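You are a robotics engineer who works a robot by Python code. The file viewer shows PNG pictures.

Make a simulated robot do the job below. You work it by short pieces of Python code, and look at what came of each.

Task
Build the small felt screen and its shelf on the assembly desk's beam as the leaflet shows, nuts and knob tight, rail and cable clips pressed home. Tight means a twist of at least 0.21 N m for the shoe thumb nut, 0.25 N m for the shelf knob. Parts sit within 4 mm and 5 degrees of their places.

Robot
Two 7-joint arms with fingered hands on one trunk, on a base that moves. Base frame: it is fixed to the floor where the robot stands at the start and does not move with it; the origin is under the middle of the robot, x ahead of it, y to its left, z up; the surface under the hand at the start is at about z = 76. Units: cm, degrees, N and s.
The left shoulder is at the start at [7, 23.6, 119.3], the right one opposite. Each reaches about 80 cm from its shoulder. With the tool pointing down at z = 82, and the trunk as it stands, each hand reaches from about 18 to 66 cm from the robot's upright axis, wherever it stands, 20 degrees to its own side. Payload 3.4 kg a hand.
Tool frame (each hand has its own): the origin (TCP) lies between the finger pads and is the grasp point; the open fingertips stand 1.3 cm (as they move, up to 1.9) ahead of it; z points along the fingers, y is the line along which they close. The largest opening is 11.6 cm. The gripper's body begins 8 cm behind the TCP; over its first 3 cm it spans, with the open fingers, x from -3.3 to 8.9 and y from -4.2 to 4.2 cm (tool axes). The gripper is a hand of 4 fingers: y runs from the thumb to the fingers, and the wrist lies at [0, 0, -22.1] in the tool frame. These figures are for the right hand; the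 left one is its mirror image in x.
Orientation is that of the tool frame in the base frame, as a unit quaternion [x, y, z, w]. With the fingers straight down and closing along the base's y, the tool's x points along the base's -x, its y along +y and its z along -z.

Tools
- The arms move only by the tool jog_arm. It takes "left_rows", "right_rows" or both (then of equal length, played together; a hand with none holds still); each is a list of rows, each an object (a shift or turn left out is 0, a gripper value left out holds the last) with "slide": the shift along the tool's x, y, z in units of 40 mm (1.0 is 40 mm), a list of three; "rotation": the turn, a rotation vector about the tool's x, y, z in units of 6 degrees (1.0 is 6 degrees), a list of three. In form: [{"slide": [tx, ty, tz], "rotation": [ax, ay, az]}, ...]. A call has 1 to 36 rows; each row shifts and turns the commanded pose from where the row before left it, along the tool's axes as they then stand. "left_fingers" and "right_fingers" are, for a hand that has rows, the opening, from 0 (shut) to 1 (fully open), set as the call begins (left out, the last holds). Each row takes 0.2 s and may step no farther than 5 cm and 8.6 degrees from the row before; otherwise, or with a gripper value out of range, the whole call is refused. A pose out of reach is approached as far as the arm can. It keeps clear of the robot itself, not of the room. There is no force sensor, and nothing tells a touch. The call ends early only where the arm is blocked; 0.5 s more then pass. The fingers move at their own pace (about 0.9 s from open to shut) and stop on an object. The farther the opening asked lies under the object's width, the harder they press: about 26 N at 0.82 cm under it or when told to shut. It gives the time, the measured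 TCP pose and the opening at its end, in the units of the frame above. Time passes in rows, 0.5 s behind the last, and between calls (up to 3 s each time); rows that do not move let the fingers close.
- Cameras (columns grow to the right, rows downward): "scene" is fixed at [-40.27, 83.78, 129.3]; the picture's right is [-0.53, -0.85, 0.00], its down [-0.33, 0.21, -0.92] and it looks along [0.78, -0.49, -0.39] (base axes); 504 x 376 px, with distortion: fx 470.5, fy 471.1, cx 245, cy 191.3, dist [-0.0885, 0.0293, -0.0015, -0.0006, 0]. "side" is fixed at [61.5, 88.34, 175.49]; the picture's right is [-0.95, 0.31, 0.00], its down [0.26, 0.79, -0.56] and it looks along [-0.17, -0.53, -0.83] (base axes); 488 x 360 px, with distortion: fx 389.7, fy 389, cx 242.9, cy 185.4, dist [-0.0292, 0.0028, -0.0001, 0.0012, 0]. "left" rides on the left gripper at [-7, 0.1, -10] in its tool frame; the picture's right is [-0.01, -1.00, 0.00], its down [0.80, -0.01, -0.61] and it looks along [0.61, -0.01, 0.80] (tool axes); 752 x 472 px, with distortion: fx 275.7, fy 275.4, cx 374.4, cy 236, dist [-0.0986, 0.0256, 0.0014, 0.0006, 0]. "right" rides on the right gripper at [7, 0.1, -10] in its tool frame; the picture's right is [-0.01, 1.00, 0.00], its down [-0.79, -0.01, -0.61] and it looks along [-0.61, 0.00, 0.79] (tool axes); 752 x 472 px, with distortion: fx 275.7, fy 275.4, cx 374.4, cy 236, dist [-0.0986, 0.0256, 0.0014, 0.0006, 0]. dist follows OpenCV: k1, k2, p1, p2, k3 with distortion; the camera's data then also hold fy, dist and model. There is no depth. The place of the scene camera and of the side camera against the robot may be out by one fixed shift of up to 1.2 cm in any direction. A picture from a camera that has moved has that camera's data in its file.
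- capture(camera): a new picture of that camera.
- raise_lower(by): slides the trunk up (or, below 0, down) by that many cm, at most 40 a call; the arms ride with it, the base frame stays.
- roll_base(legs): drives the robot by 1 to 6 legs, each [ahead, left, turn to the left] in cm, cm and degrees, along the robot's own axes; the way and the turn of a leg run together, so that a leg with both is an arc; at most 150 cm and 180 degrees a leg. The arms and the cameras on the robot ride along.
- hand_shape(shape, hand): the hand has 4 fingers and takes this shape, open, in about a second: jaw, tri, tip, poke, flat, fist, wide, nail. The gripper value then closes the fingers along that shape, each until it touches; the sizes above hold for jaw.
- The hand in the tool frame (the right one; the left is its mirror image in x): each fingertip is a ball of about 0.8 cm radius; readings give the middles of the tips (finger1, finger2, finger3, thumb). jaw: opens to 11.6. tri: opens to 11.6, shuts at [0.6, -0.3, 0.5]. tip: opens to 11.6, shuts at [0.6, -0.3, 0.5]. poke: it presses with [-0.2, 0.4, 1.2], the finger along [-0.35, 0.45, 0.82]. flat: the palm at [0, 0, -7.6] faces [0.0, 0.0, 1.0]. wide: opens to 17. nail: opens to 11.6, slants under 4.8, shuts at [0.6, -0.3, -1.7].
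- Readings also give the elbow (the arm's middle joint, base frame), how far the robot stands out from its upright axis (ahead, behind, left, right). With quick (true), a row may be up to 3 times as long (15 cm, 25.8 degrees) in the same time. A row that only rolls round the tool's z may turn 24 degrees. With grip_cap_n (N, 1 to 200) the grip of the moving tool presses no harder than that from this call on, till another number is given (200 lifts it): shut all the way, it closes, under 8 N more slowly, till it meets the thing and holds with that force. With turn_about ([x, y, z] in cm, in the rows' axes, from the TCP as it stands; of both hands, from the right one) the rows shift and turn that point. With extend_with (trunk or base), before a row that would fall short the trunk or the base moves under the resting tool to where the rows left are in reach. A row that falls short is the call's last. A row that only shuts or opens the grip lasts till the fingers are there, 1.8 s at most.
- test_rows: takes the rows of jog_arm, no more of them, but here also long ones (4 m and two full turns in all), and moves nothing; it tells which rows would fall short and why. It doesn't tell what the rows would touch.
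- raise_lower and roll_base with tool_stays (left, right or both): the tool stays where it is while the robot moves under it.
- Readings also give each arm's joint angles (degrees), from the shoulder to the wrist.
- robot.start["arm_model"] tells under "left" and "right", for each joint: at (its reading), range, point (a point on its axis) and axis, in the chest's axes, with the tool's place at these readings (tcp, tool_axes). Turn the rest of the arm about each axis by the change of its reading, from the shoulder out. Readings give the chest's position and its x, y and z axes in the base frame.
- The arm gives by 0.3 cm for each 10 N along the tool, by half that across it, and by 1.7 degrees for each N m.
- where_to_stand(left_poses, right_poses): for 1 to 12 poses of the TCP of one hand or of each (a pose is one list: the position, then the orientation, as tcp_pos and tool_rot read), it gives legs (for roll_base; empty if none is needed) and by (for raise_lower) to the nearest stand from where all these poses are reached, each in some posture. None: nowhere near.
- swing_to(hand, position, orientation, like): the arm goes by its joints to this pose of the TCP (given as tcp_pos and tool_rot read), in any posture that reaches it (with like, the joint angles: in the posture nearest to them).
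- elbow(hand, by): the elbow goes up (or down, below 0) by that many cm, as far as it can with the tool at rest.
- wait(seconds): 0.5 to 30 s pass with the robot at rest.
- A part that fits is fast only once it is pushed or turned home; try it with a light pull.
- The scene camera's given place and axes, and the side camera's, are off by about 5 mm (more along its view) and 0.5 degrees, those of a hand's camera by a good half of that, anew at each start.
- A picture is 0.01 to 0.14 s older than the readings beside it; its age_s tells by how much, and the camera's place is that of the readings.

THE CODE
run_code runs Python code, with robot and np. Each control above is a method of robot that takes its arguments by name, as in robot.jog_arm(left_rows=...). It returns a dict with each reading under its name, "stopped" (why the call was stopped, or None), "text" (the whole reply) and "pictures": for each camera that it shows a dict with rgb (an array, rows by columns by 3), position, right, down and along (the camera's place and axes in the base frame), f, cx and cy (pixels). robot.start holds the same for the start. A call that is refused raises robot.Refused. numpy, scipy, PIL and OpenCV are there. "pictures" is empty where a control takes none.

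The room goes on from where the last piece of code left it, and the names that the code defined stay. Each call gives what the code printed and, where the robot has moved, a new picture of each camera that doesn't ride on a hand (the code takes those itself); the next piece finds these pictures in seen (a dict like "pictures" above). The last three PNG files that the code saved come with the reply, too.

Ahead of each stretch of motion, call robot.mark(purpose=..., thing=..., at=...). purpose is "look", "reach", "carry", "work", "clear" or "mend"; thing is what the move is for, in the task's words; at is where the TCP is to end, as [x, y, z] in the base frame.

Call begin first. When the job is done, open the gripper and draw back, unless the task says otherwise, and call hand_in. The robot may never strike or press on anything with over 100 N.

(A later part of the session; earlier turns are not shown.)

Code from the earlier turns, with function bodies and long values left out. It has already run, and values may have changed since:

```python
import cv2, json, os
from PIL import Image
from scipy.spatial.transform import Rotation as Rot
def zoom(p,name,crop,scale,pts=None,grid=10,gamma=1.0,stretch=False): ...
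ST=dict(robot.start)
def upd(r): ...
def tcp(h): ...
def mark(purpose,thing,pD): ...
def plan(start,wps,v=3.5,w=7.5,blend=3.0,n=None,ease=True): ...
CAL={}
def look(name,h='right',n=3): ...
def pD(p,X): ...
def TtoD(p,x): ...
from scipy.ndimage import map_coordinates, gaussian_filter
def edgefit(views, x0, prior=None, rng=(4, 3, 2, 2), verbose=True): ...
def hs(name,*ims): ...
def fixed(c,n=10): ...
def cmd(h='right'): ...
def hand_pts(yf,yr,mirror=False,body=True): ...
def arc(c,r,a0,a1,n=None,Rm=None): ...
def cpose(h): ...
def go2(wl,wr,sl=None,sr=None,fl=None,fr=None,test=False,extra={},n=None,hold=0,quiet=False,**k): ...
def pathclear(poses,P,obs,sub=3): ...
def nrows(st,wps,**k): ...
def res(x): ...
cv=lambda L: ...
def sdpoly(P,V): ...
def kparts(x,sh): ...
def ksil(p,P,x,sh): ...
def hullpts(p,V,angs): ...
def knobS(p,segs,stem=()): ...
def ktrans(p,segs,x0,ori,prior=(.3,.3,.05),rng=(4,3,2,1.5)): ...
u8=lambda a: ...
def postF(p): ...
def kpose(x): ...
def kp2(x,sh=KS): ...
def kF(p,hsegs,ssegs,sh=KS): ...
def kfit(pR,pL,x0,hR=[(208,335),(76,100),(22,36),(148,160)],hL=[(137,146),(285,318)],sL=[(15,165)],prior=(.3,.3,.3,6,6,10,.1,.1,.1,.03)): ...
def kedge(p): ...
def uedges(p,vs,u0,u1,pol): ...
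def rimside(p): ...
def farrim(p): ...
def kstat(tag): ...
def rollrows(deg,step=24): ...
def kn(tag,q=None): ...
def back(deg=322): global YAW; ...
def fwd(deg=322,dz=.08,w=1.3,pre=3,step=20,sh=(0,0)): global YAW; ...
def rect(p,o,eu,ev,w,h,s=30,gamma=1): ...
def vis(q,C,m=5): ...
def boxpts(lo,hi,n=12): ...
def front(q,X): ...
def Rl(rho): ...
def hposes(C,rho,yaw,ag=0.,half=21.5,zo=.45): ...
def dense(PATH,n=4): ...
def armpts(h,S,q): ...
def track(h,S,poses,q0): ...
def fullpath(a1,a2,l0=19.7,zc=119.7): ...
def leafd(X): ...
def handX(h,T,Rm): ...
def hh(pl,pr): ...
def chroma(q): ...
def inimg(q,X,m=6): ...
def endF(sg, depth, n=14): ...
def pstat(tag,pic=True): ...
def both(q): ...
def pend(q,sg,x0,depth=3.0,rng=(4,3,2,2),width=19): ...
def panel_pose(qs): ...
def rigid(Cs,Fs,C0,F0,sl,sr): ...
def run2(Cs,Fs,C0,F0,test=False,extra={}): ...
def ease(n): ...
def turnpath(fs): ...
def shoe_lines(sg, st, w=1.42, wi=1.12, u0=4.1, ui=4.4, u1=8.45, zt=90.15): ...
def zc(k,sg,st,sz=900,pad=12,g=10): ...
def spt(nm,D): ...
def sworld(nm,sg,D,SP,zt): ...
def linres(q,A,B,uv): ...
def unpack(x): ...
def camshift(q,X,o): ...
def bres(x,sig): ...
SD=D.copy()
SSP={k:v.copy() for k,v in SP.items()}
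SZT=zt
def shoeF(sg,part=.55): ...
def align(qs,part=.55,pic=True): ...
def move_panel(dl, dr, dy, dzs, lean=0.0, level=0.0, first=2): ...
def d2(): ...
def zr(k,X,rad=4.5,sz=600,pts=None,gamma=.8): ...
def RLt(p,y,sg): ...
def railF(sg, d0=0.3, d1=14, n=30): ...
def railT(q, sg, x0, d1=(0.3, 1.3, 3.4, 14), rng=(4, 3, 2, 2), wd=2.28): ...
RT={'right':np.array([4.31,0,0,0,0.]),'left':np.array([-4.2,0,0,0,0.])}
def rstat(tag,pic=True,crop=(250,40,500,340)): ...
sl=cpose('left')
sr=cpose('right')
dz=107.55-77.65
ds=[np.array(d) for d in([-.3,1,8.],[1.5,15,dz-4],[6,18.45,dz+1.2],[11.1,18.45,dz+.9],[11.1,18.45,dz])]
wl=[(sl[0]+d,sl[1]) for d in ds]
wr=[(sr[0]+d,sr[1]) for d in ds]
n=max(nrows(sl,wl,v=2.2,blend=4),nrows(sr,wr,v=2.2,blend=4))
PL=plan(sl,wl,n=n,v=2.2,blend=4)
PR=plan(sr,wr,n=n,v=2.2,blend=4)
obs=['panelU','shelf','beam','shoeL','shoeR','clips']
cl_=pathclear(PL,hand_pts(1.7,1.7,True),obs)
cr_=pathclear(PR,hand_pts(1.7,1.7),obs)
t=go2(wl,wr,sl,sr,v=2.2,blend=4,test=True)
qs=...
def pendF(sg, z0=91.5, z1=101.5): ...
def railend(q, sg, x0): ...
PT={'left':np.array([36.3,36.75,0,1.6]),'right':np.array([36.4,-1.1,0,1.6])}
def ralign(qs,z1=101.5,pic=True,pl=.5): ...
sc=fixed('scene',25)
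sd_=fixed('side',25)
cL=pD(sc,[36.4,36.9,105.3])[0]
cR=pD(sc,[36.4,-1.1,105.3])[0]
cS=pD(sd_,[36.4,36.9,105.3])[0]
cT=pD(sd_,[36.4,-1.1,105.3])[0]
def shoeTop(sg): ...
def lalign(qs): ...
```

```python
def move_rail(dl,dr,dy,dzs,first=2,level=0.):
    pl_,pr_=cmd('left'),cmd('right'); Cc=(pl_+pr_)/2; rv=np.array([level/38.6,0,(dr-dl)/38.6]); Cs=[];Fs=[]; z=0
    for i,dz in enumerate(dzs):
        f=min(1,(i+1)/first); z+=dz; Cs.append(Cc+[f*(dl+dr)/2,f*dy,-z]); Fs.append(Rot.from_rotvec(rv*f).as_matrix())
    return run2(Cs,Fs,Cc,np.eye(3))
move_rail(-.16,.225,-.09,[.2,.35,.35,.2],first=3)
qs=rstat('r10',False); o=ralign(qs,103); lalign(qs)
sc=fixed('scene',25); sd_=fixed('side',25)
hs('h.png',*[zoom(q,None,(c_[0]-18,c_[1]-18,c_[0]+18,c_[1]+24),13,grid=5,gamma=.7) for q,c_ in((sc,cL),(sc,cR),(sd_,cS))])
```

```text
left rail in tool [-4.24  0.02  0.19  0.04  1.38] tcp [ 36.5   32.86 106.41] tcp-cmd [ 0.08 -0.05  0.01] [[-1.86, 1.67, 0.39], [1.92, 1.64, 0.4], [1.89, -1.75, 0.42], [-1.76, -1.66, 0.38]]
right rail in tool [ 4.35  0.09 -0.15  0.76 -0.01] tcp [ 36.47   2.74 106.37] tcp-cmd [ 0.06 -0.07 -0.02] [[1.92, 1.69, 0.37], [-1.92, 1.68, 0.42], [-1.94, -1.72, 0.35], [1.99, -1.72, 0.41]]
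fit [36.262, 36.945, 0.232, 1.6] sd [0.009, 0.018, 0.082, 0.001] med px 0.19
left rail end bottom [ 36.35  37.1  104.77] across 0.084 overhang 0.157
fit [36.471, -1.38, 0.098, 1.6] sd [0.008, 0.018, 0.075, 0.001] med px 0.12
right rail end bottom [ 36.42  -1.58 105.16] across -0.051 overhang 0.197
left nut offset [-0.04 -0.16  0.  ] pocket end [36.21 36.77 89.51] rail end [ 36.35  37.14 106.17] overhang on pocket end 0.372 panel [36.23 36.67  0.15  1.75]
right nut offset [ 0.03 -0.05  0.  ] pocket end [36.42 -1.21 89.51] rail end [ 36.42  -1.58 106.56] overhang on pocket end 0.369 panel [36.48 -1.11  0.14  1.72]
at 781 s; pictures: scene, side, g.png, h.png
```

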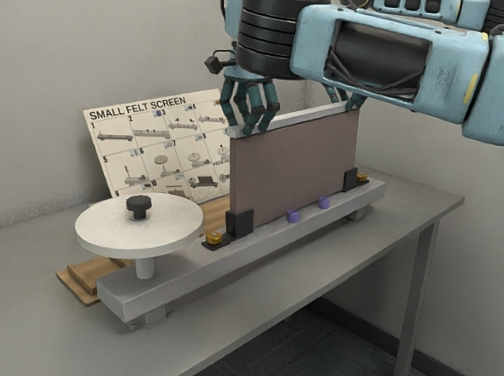

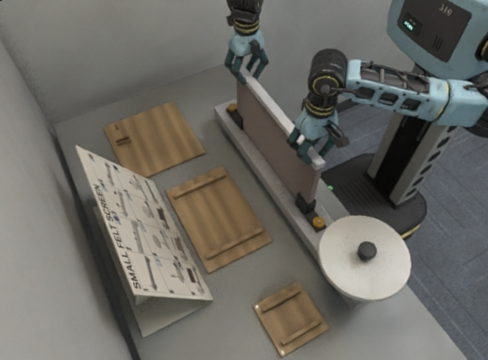

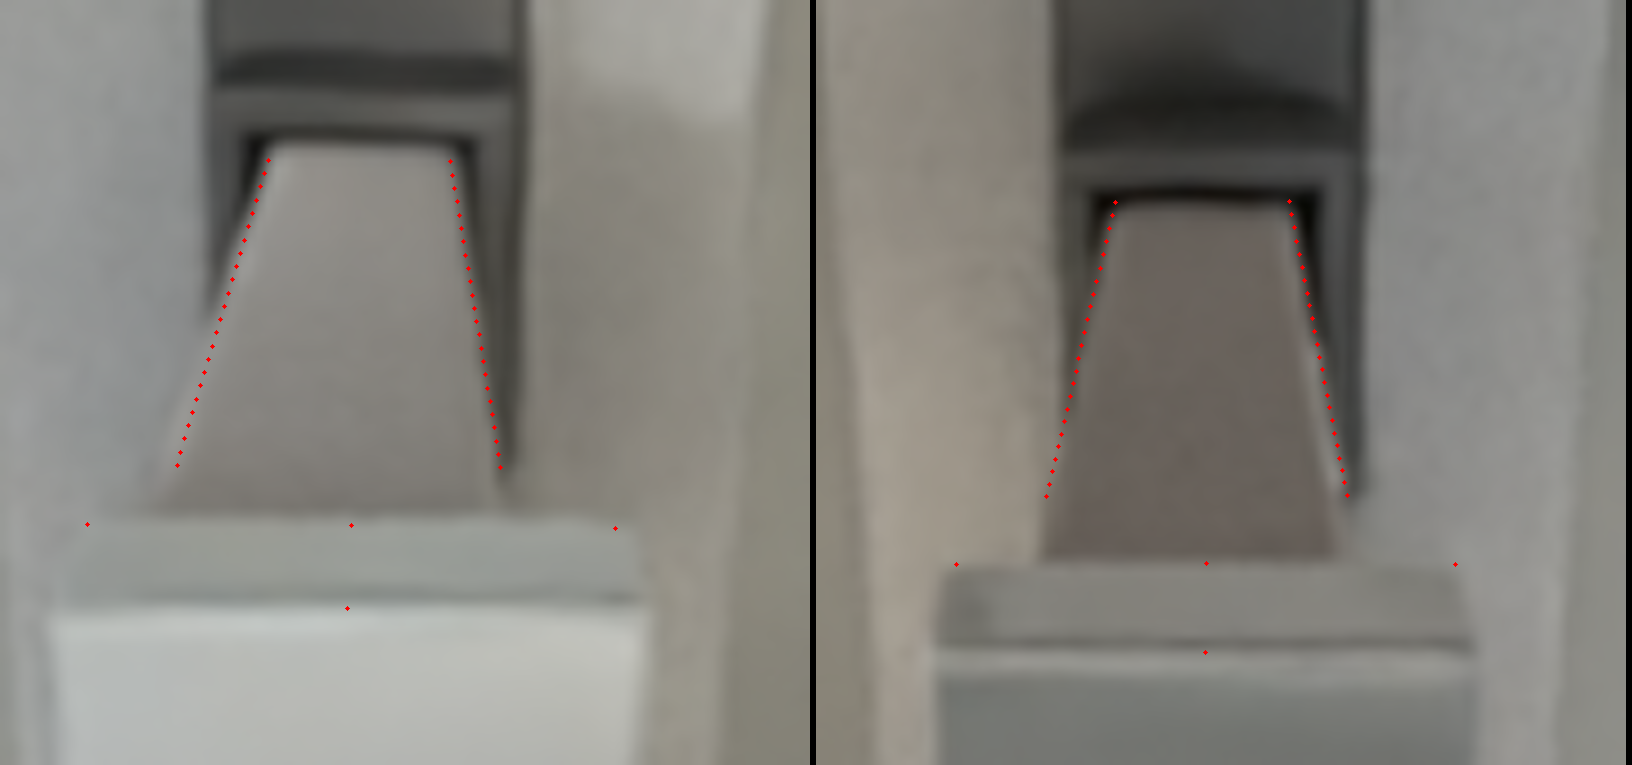

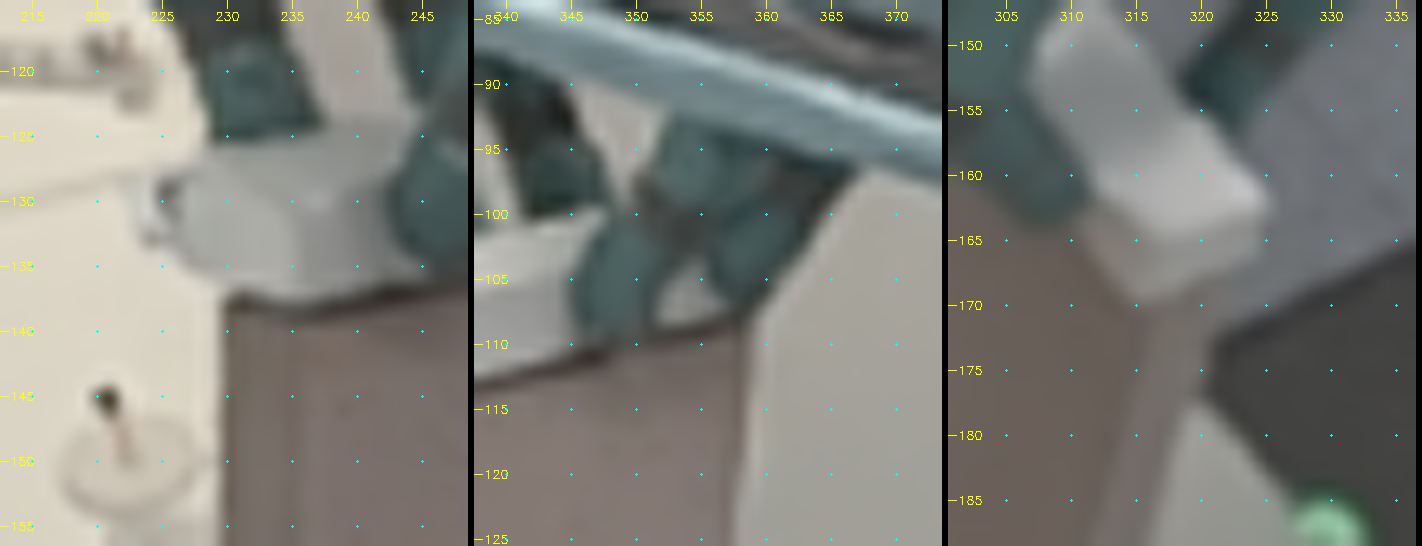

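```python
mark('work','rail',tcp('right')[0]-[0,0,1.6])
move_rail(-.07,.04,0,[.1,.15,.2,.2,.15,.1],first=2)
def rq(tag):
    qs={h:look(tag+h,h,n=8) for h in('left','right')}
    for h in qs: t=tcp(h)[0]; print(h,t,'tcp-cmd',t-cmd(h),ST[h+'_fingertips'])
    hs('g.png',*[zoom(qs[h],None,(330,60,420,150),9,grid=10,gamma=.7) for h in qs])
    sc=fixed('scene',25); sd_=fixed('side',25); CAL[tag+'S']=sc; CAL[tag+'D']=sd_
    hs('h.png',*[zoom(q,None,(c_[0]-18,c_[1]-18,c_[0]+18,c_[1]+24),13,grid=5,gamma=.7) for q,c_ in((sc,cL),(sc,cR),(sd_,cS))])
    return qs
qs=rq('r11')
```

```text
left [ 36.47  32.84 105.56] tcp-cmd [ 0.09 -0.08  0.06] [[-1.86, 1.67, 0.39], [1.92, 1.64, 0.4], [1.89, -1.75, 0.42], [-1.76, -1.66, 0.38]]
right [ 36.41   2.78 105.51] tcp-cmd [-0.02 -0.05  0.02] [[1.92, 1.69, 0.37], [-1.92, 1.68, 0.42], [-1.94, -1.72, 0.35], [1.99, -1.72, 0.41]]
at 782 s; pictures: scene, side, g.png, h.png
```

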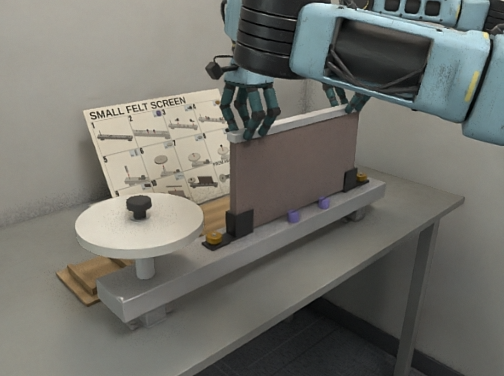

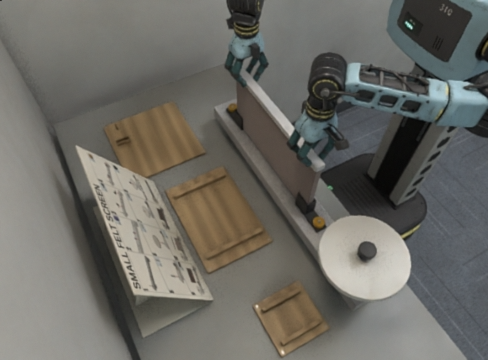

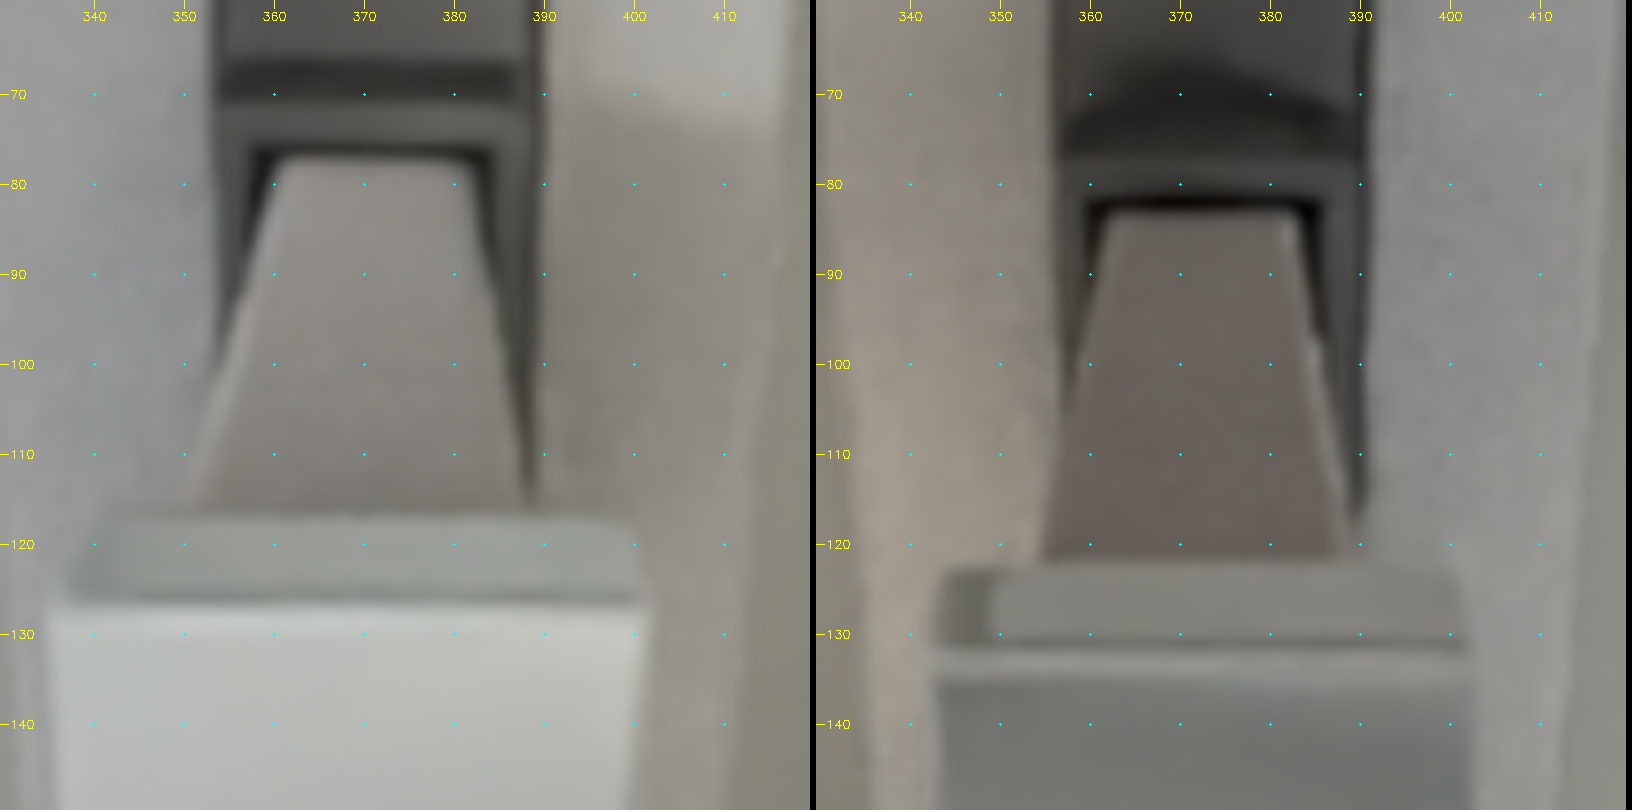

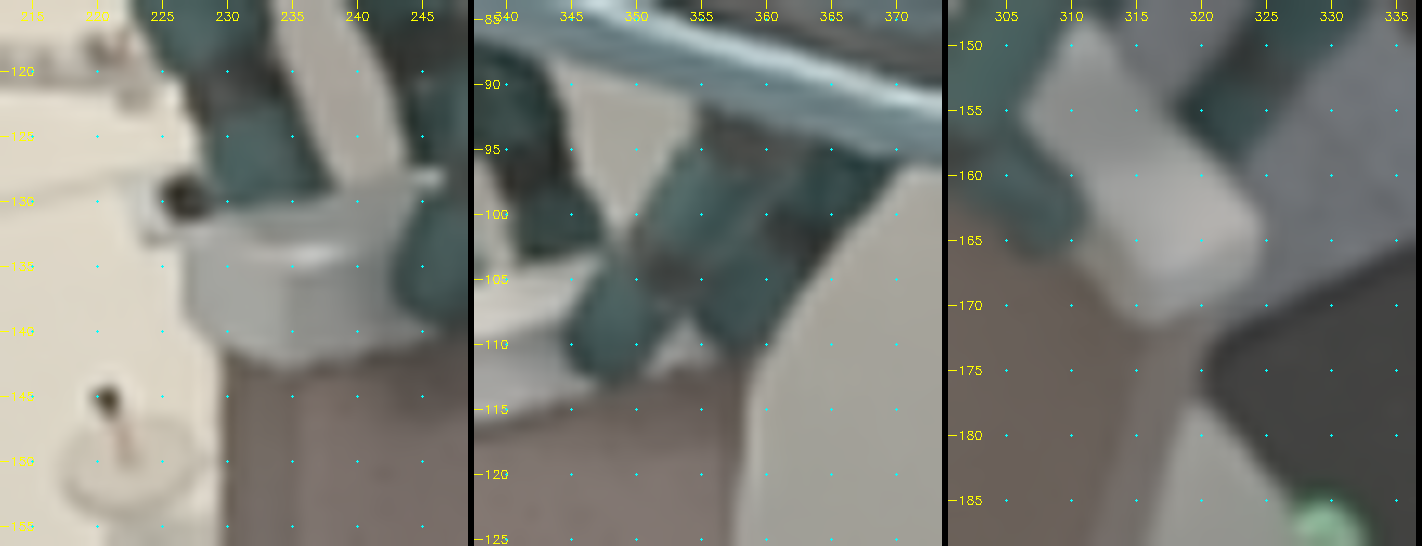

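```python
move_rail(0,0,0,[.15,.2,.2,.15])
qs=rq('r12')
```

```text
left [ 36.35  32.97 104.73] tcp-cmd [-0.02  0.05 -0.07] [[-1.86, 1.67, 0.39], [1.92, 1.64, 0.4], [1.89, -1.75, 0.42], [-1.76, -1.66, 0.38]]
right [ 36.36   2.74 104.86] tcp-cmd [-0.08 -0.09  0.07] [[1.92, 1.69, 0.37], [-1.92, 1.68, 0.42], [-1.94, -1.72, 0.35], [1.99, -1.72, 0.41]]
at 784 s; pictures: scene, side, g.png, h.png
```

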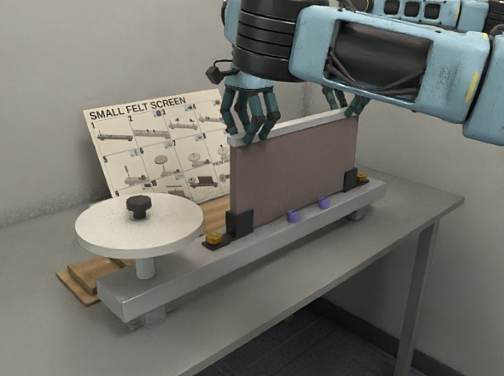

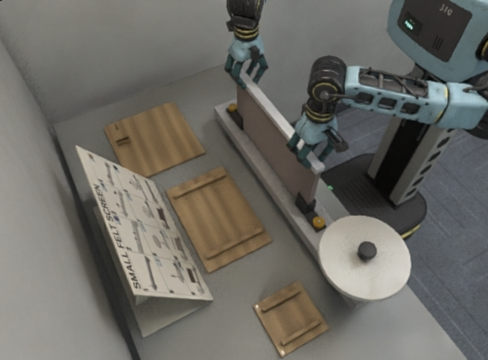

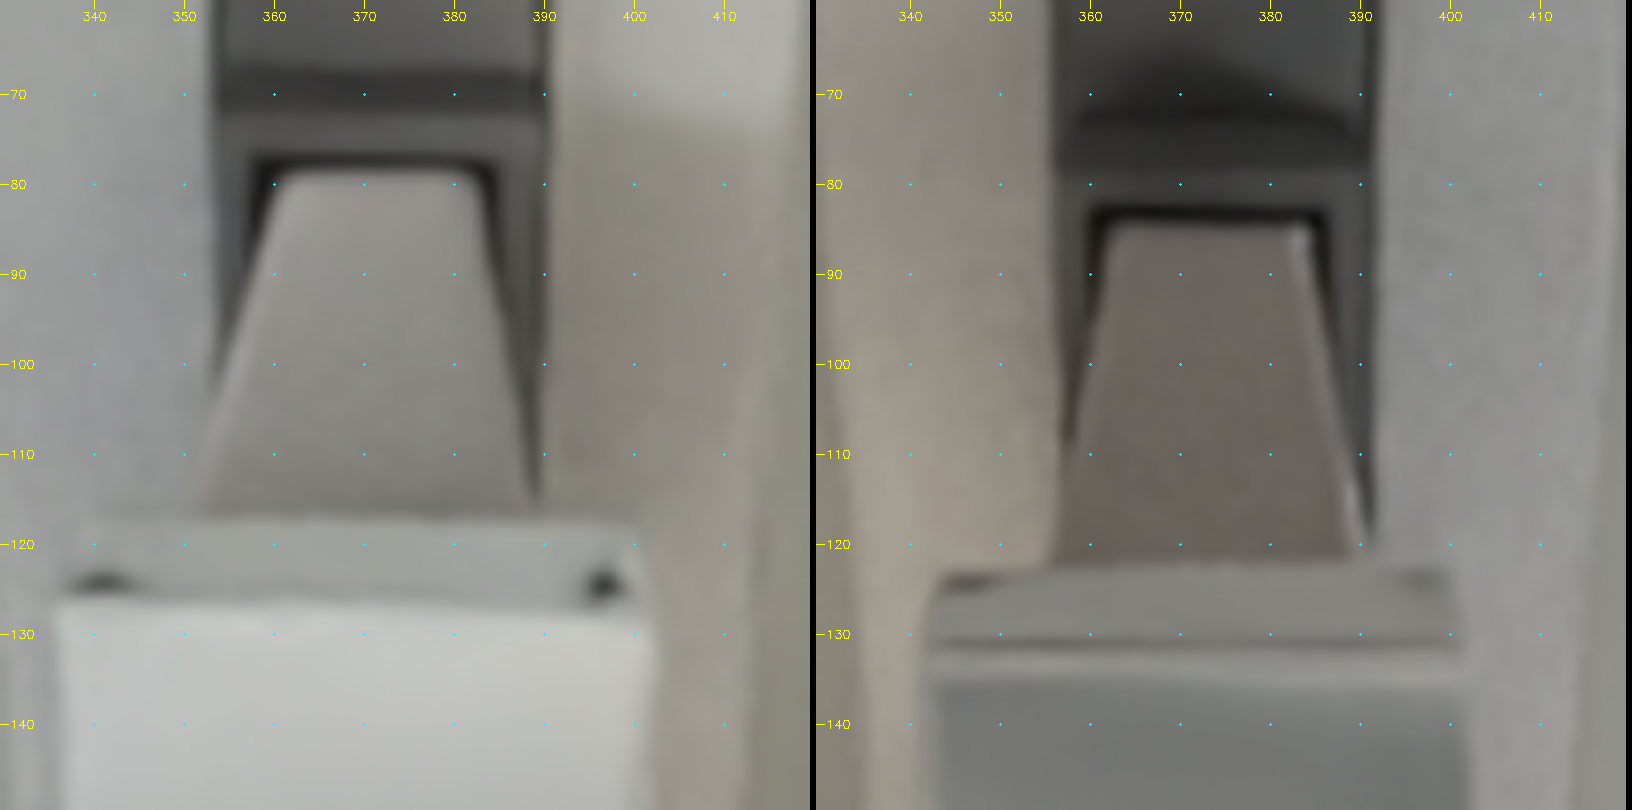

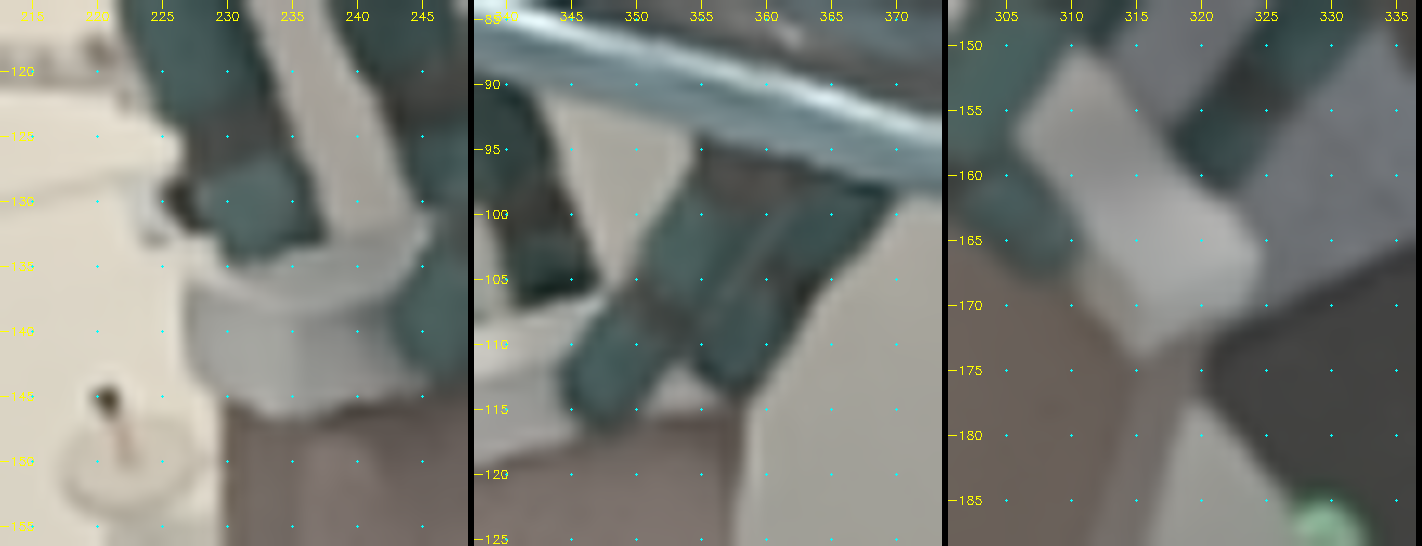

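```python
rows=[{'slide':[0,0,d/4]} for d in(.1,.15,.15,.15,.15)]+[{}]
upd(robot.jog_arm(left_rows=rows,right_rows=rows,left_fingers=0.0,right_fingers=0.0,grip_cap_n=200))
qs=rq('r13')
```

```text
left [ 36.2   32.88 104.71] tcp-cmd [-0.17  0.    0.62] [[-1.97, 1.51, 0.39], [1.9, 1.61, 0.38], [1.89, -1.75, 0.42], [-1.76, -1.66, 0.38]]
right [ 36.24   2.81 104.84] tcp-cmd [-0.18 -0.    0.76] [[1.92, 1.69, 0.37], [-1.93, 1.54, 0.38], [-1.94, -1.72, 0.35], [1.99, -1.72, 0.41]]
at 785 s; pictures: scene, side, g.png, h.png
```

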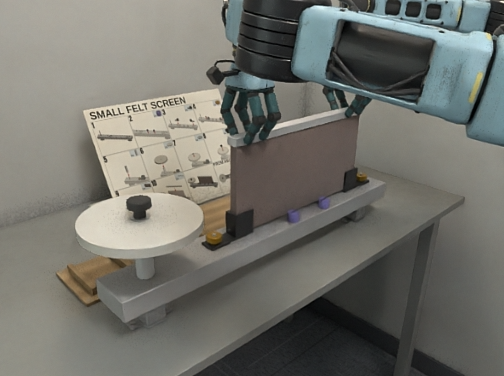

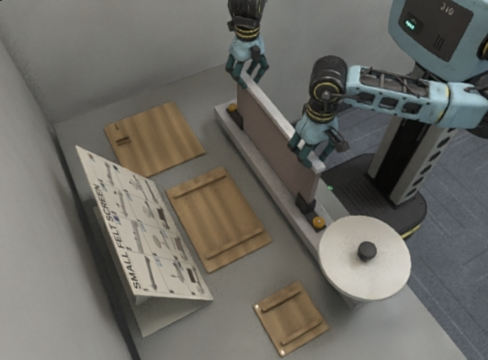

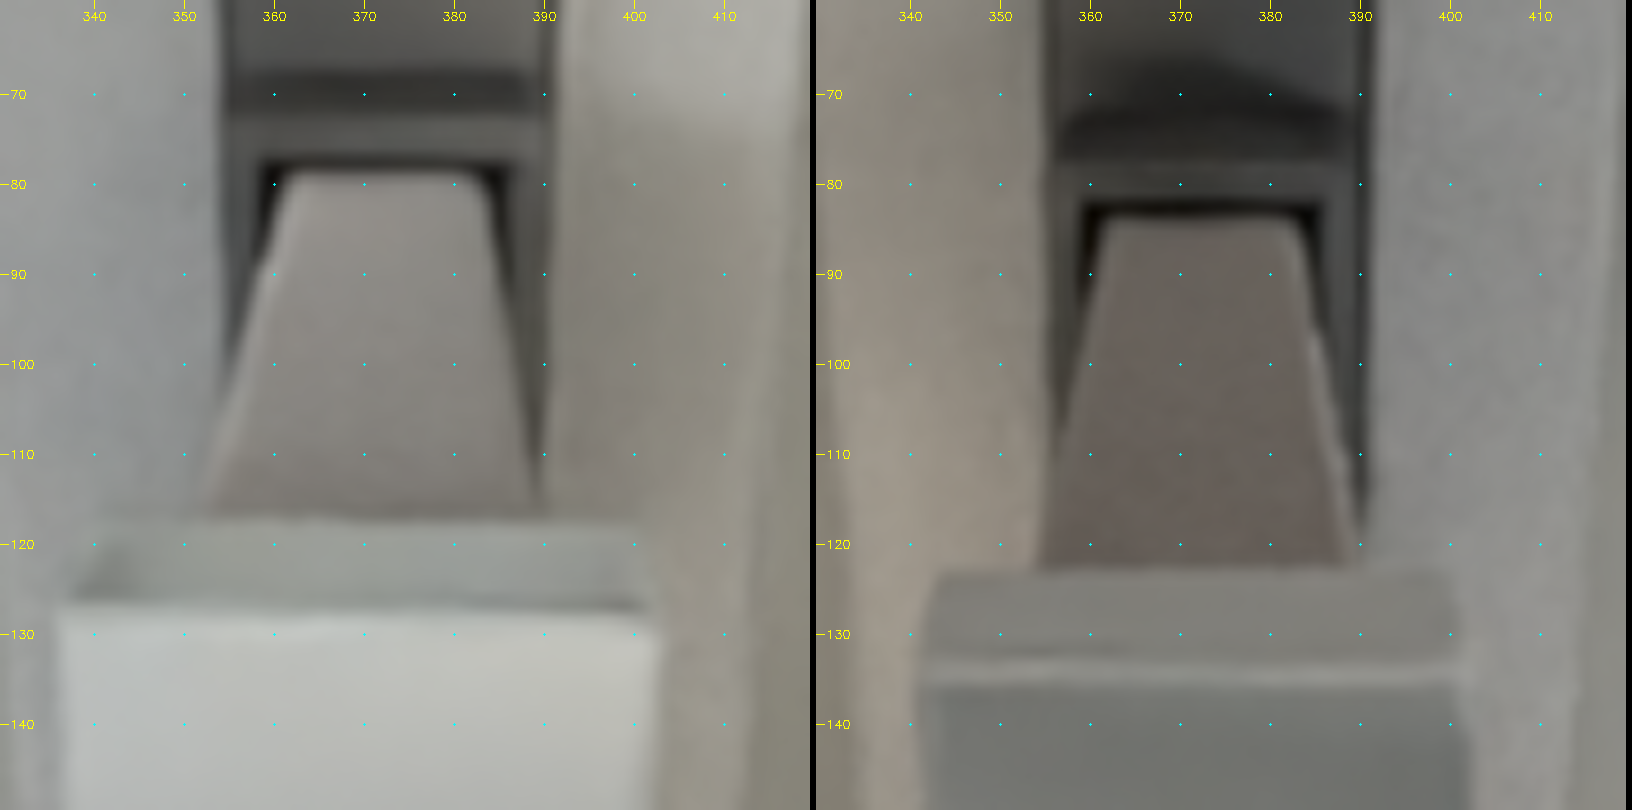

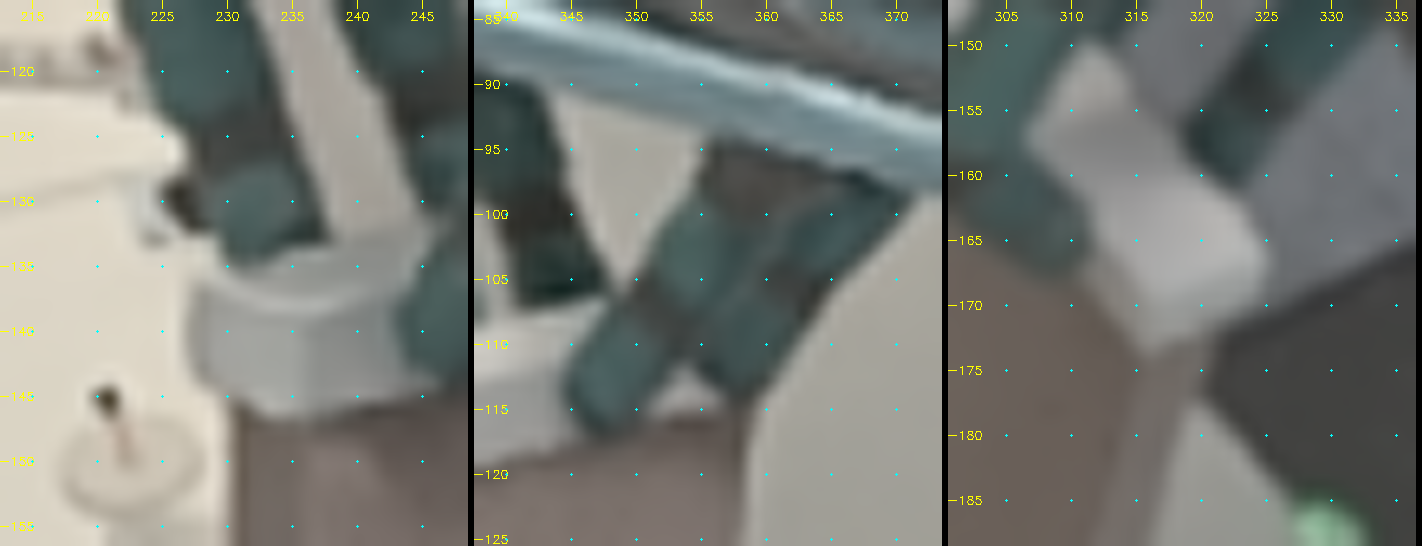

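```python
def prof(p,l0,l1,a=35.5,zs=np.arange(102.5,106.5,.02)):
    ls=np.linspace(l0,l1,60); X=np.array([[a,l,z] for z in zs for l in ls]); uv=pD(p,X); im=p['rgb'].astype(float)
    return zs,np.stack([map_coordinates(im[...,k],[uv[:,1],uv[:,0]],order=3).reshape(len(zs),-1).mean(1) for k in range(3)],1)
import matplotlib; matplotlib.use('Agg'); import matplotlib.pyplot as plt
fig,ax_=plt.subplots(2,1,figsize=(14,9))
for i,(l0,l1) in enumerate(((9,15),(18,26))):
    for k,a in(('Snow',35.5),('r11S',35.2),('r12S',35.2),('r13S',35.1)):
        z,v=prof(CAL[k],l0,l1,a); ax_[i].plot(z,v[:,1],label=k)
    ax_[i].legend(); ax_[i].grid(); ax_[i].set_xticks(np.arange(102.5,106.6,.2))
plt.savefig('g.png')
```

```text
Traceback (most recent call last):
  File "code276", line 4, in <module>
    import matplotlib; matplotlib.use('Agg'); import matplotlib.pyplot as plt
    ^^^^^^^^^^^^^^^^^
ModuleNotFoundError: No module named 'matplotlib'
at 785 s; pictures: none, as the robot has not moved
```

```python
def plot(series,name,xr,H=500,W_=1500):
    im=np.full((H,W_,3),255,np.uint8); cols=[(0,0,0),(255,0,0),(0,160,0),(0,0,255),(200,0,200)]
    for xv in np.arange(np.ceil(xr[0]*5)/5,xr[1],.2):
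        u=int((xv-xr[0])/(xr[1]-xr[0])*W_); cv2.line(im,(u,0),(u,H),(220,220,220),1); cv2.putText(im,'%.1f'%xv,(u-18,H-5),0,.42,(0,0,0),1)
    for i,(x_,y_,lb) in enumerate(series):
        P_=np.c_[(x_-xr[0])/(xr[1]-xr[0])*W_,H-20-(y_-60)/150*(H-30)].astype(np.int32); cv2.polylines(im,[P_],False,cols[i],2); cv2.putText(im,lb,(10,20+20*i),0,.6,cols[i],2)
    return im
ims=[]
for l0,l1 in((9,15),(18,26)):
    ims.append(plot([(lambda zv:(zv[0],zv[1][:,1],k))(prof(CAL[k],l0,l1,a)) for k,a in(('Snow',35.55),('r11S',35.25),('r12S',35.2),('r13S',35.08))],None,(102.5,106.5)))
Image.fromarray(np.vstack(ims)).save('g.png')
Image.fromarray(np.vstack([rect(CAL[k],[a,39,107.5],[0,-1,0],[0,0,-1],42,6,40,.8) for k,a in(('Snow',35.55),('r13S',35.08))])).save('h.png')
```

```text
at 785 s; pictures: g.png, h.png
```

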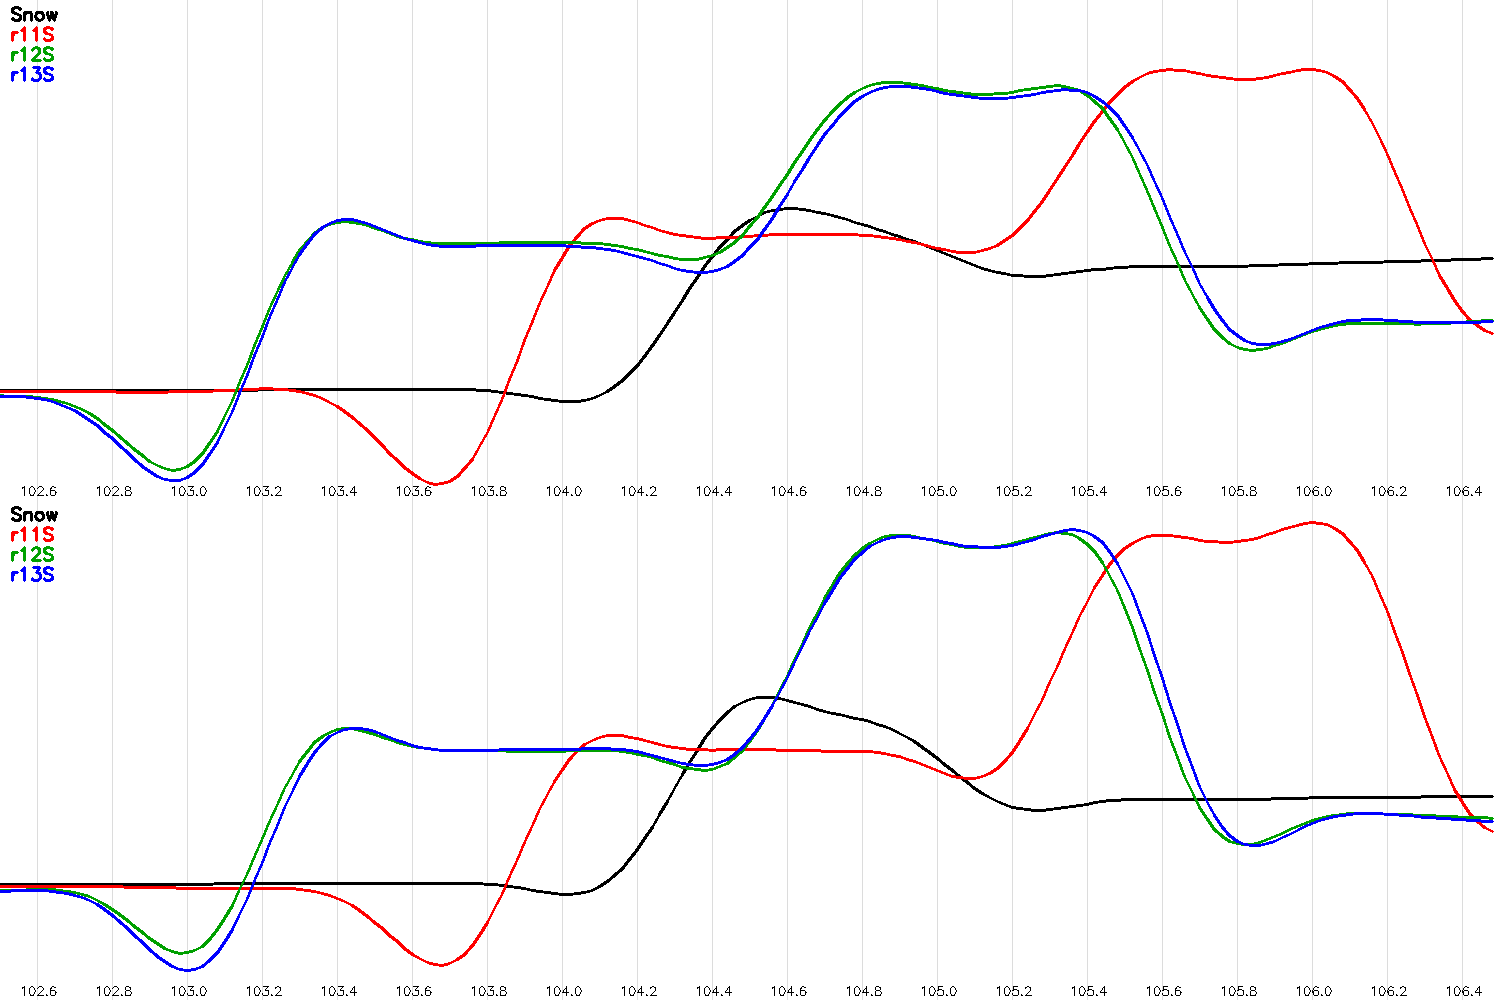

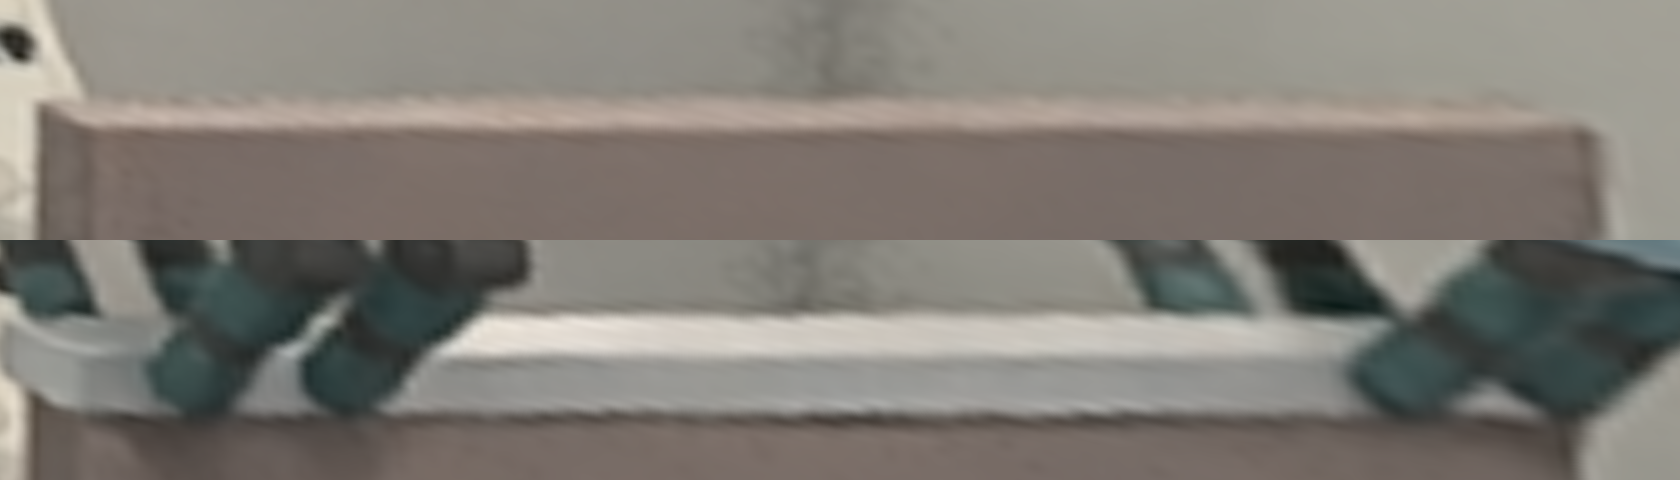

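```python
rows=[{'slide':[0,0,-d/4]} for d in(.2,.3,.3,.25,.15,.05)]
upd(robot.jog_arm(left_rows=rows,right_rows=rows))
qs=rq('r14')
ims=[plot([(lambda zv:(zv[0],zv[1][:,1],k))(prof(CAL[k],18,26,a)) for k,a in(('r13S',35.08),('r14S',35.2))],None,(102.5,106.5),H=350)]
ims.append(plot([(lambda zv:(zv[0],zv[1][:,1],k))(prof(CAL[k],26,31,35.5,np.arange(84,88,.02))) for k in('r13S','r14S')],None,(84,88),H=350))
Image.fromarray(np.vstack(ims)).save('g.png')
Image.fromarray(np.vstack([rect(CAL[k],[35.5,39,89.5],[0,-1,0],[0,0,-1],42,6,40,.8) for k in('r13S','r14S')])).save('h.png')
```

```text
left [ 36.48  32.97 105.27] tcp-cmd [ 0.11  0.09 -0.02] [[-1.97, 1.51, 0.39], [1.9, 1.61, 0.38], [1.89, -1.75, 0.42], [-1.76, -1.66, 0.38]]
right [ 36.39   2.79 105.26] tcp-cmd [-0.04 -0.02 -0.12] [[1.92, 1.69, 0.37], [-1.93, 1.54, 0.38], [-1.94, -1.72, 0.35], [1.99, -1.72, 0.41]]
at 787 s; pictures: scene, side, g.png, h.png
```

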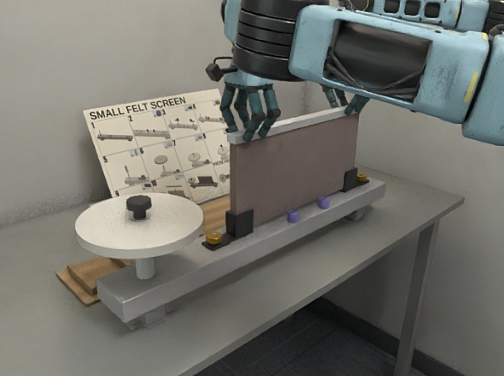

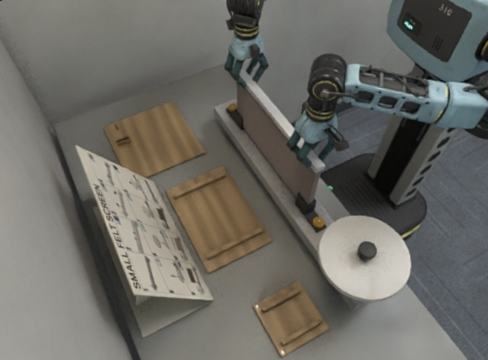

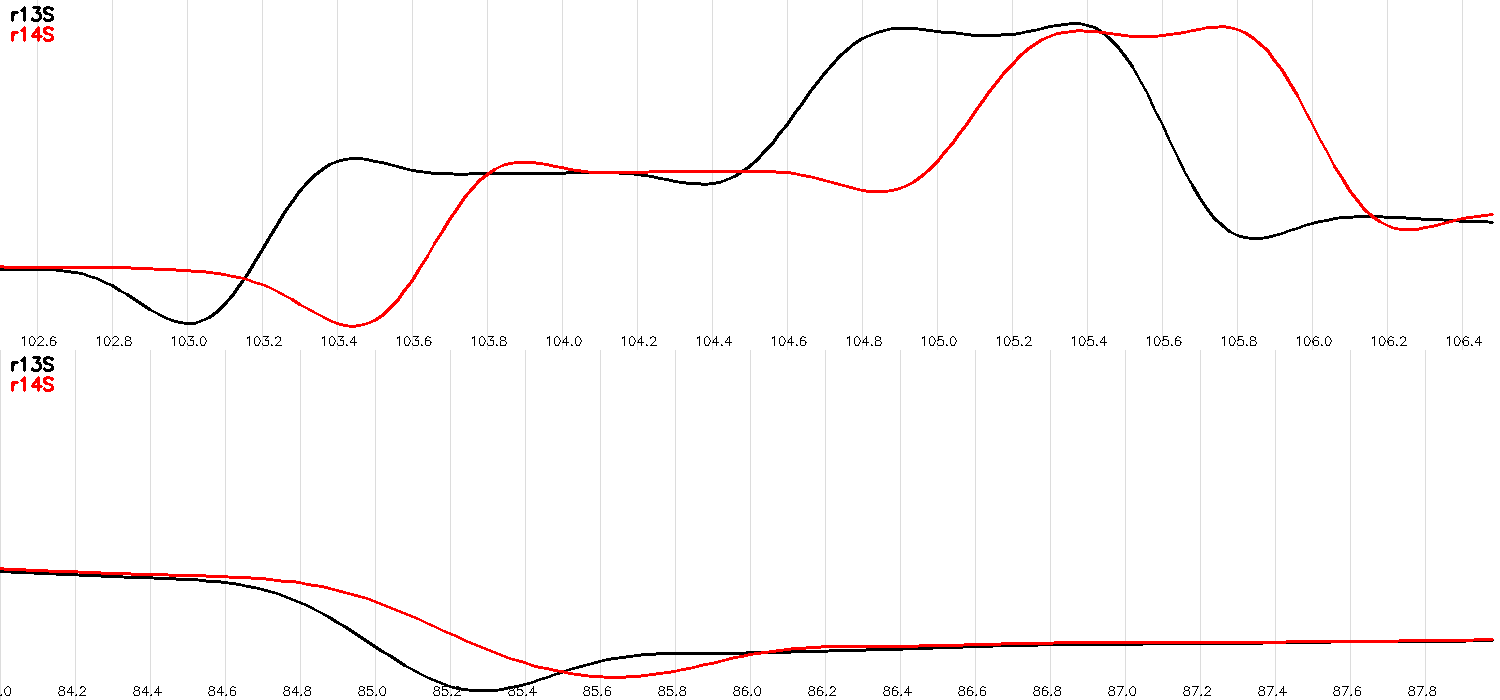

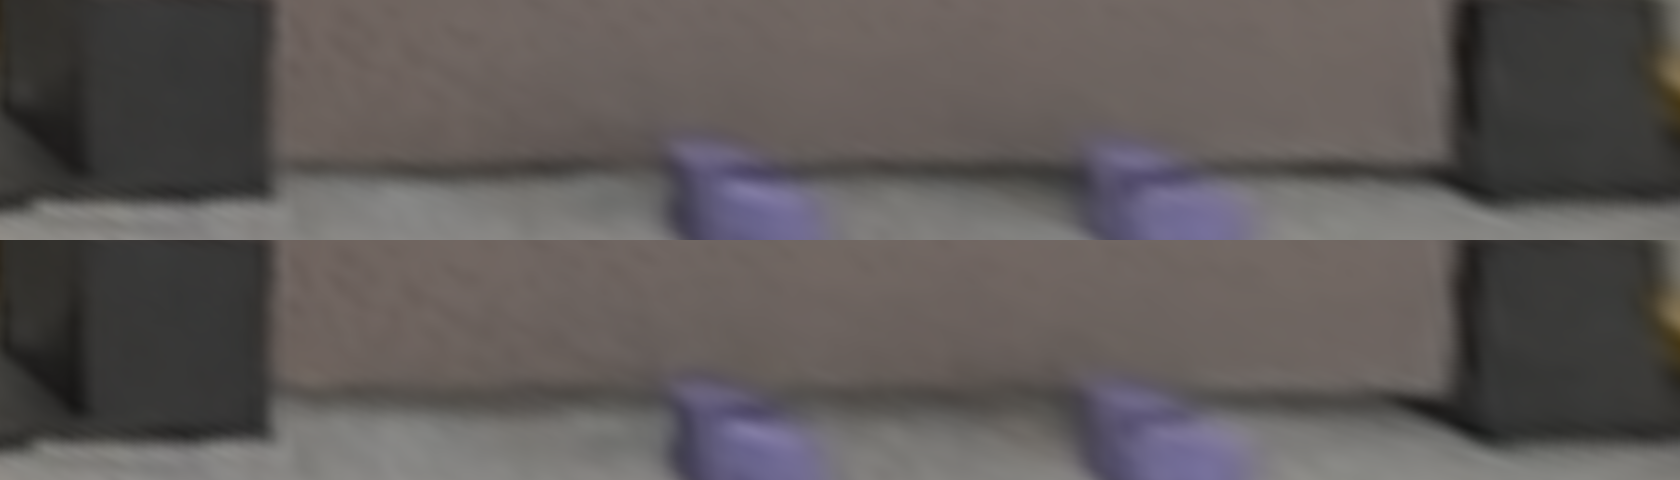

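```python
rows=[{'slide':[0,0,d/4]} for d in(.15,.3,.3,.25,.15)]
upd(robot.jog_arm(left_rows=rows,right_rows=rows))
for h in('left','right'): t=tcp(h)[0]; print(h,t,t-cmd(h))
rows=[{'slide':[0,0,-d/4]} for d in(.25,.25)]
upd(robot.jog_arm(left_rows=rows,right_rows=rows))
for h in('left','right'): t=tcp(h)[0]; print(h,t,t-cmd(h))
sl=cpose('left'); sr=cpose('right')
mark('clear','rail',sr[0]+[-10,-2,9])
upd(robot.jog_arm(left_rows=[{}]*3,right_rows=[{}]*3,left_fingers=5/11.6,right_fingers=5/11.6))
qs=rq('r15'); print(ST['left_width'],ST['right_width'])
```

```text
left [ 36.16  32.91 104.72] [-0.22  0.03  0.53]
right [ 36.39   2.82 104.8 ] [-0.03  0.01  0.62]
left [ 36.42  32.86 104.88] [ 0.04 -0.02  0.19]
right [ 36.51   2.79 104.86] [ 0.09 -0.03  0.18]
left [ 36.31  32.97 104.64] tcp-cmd [-0.1   0.09 -0.07] [[-1.86, 3.3, 0.39], [1.89, 3.33, 0.39], [1.9, -3.25, 0.51], [-1.81, -3.32, 0.46]]
right [ 36.38   2.82 104.64] tcp-cmd [-0.1   0.04 -0.04] [[1.88, 3.33, 0.41], [-1.97, 3.33, 0.35], [-1.87, -3.34, 0.48], [1.9, -3.2, 0.49]]
5.03 5.01
at 790 s; pictures: scene, side, g.png, h.png
```

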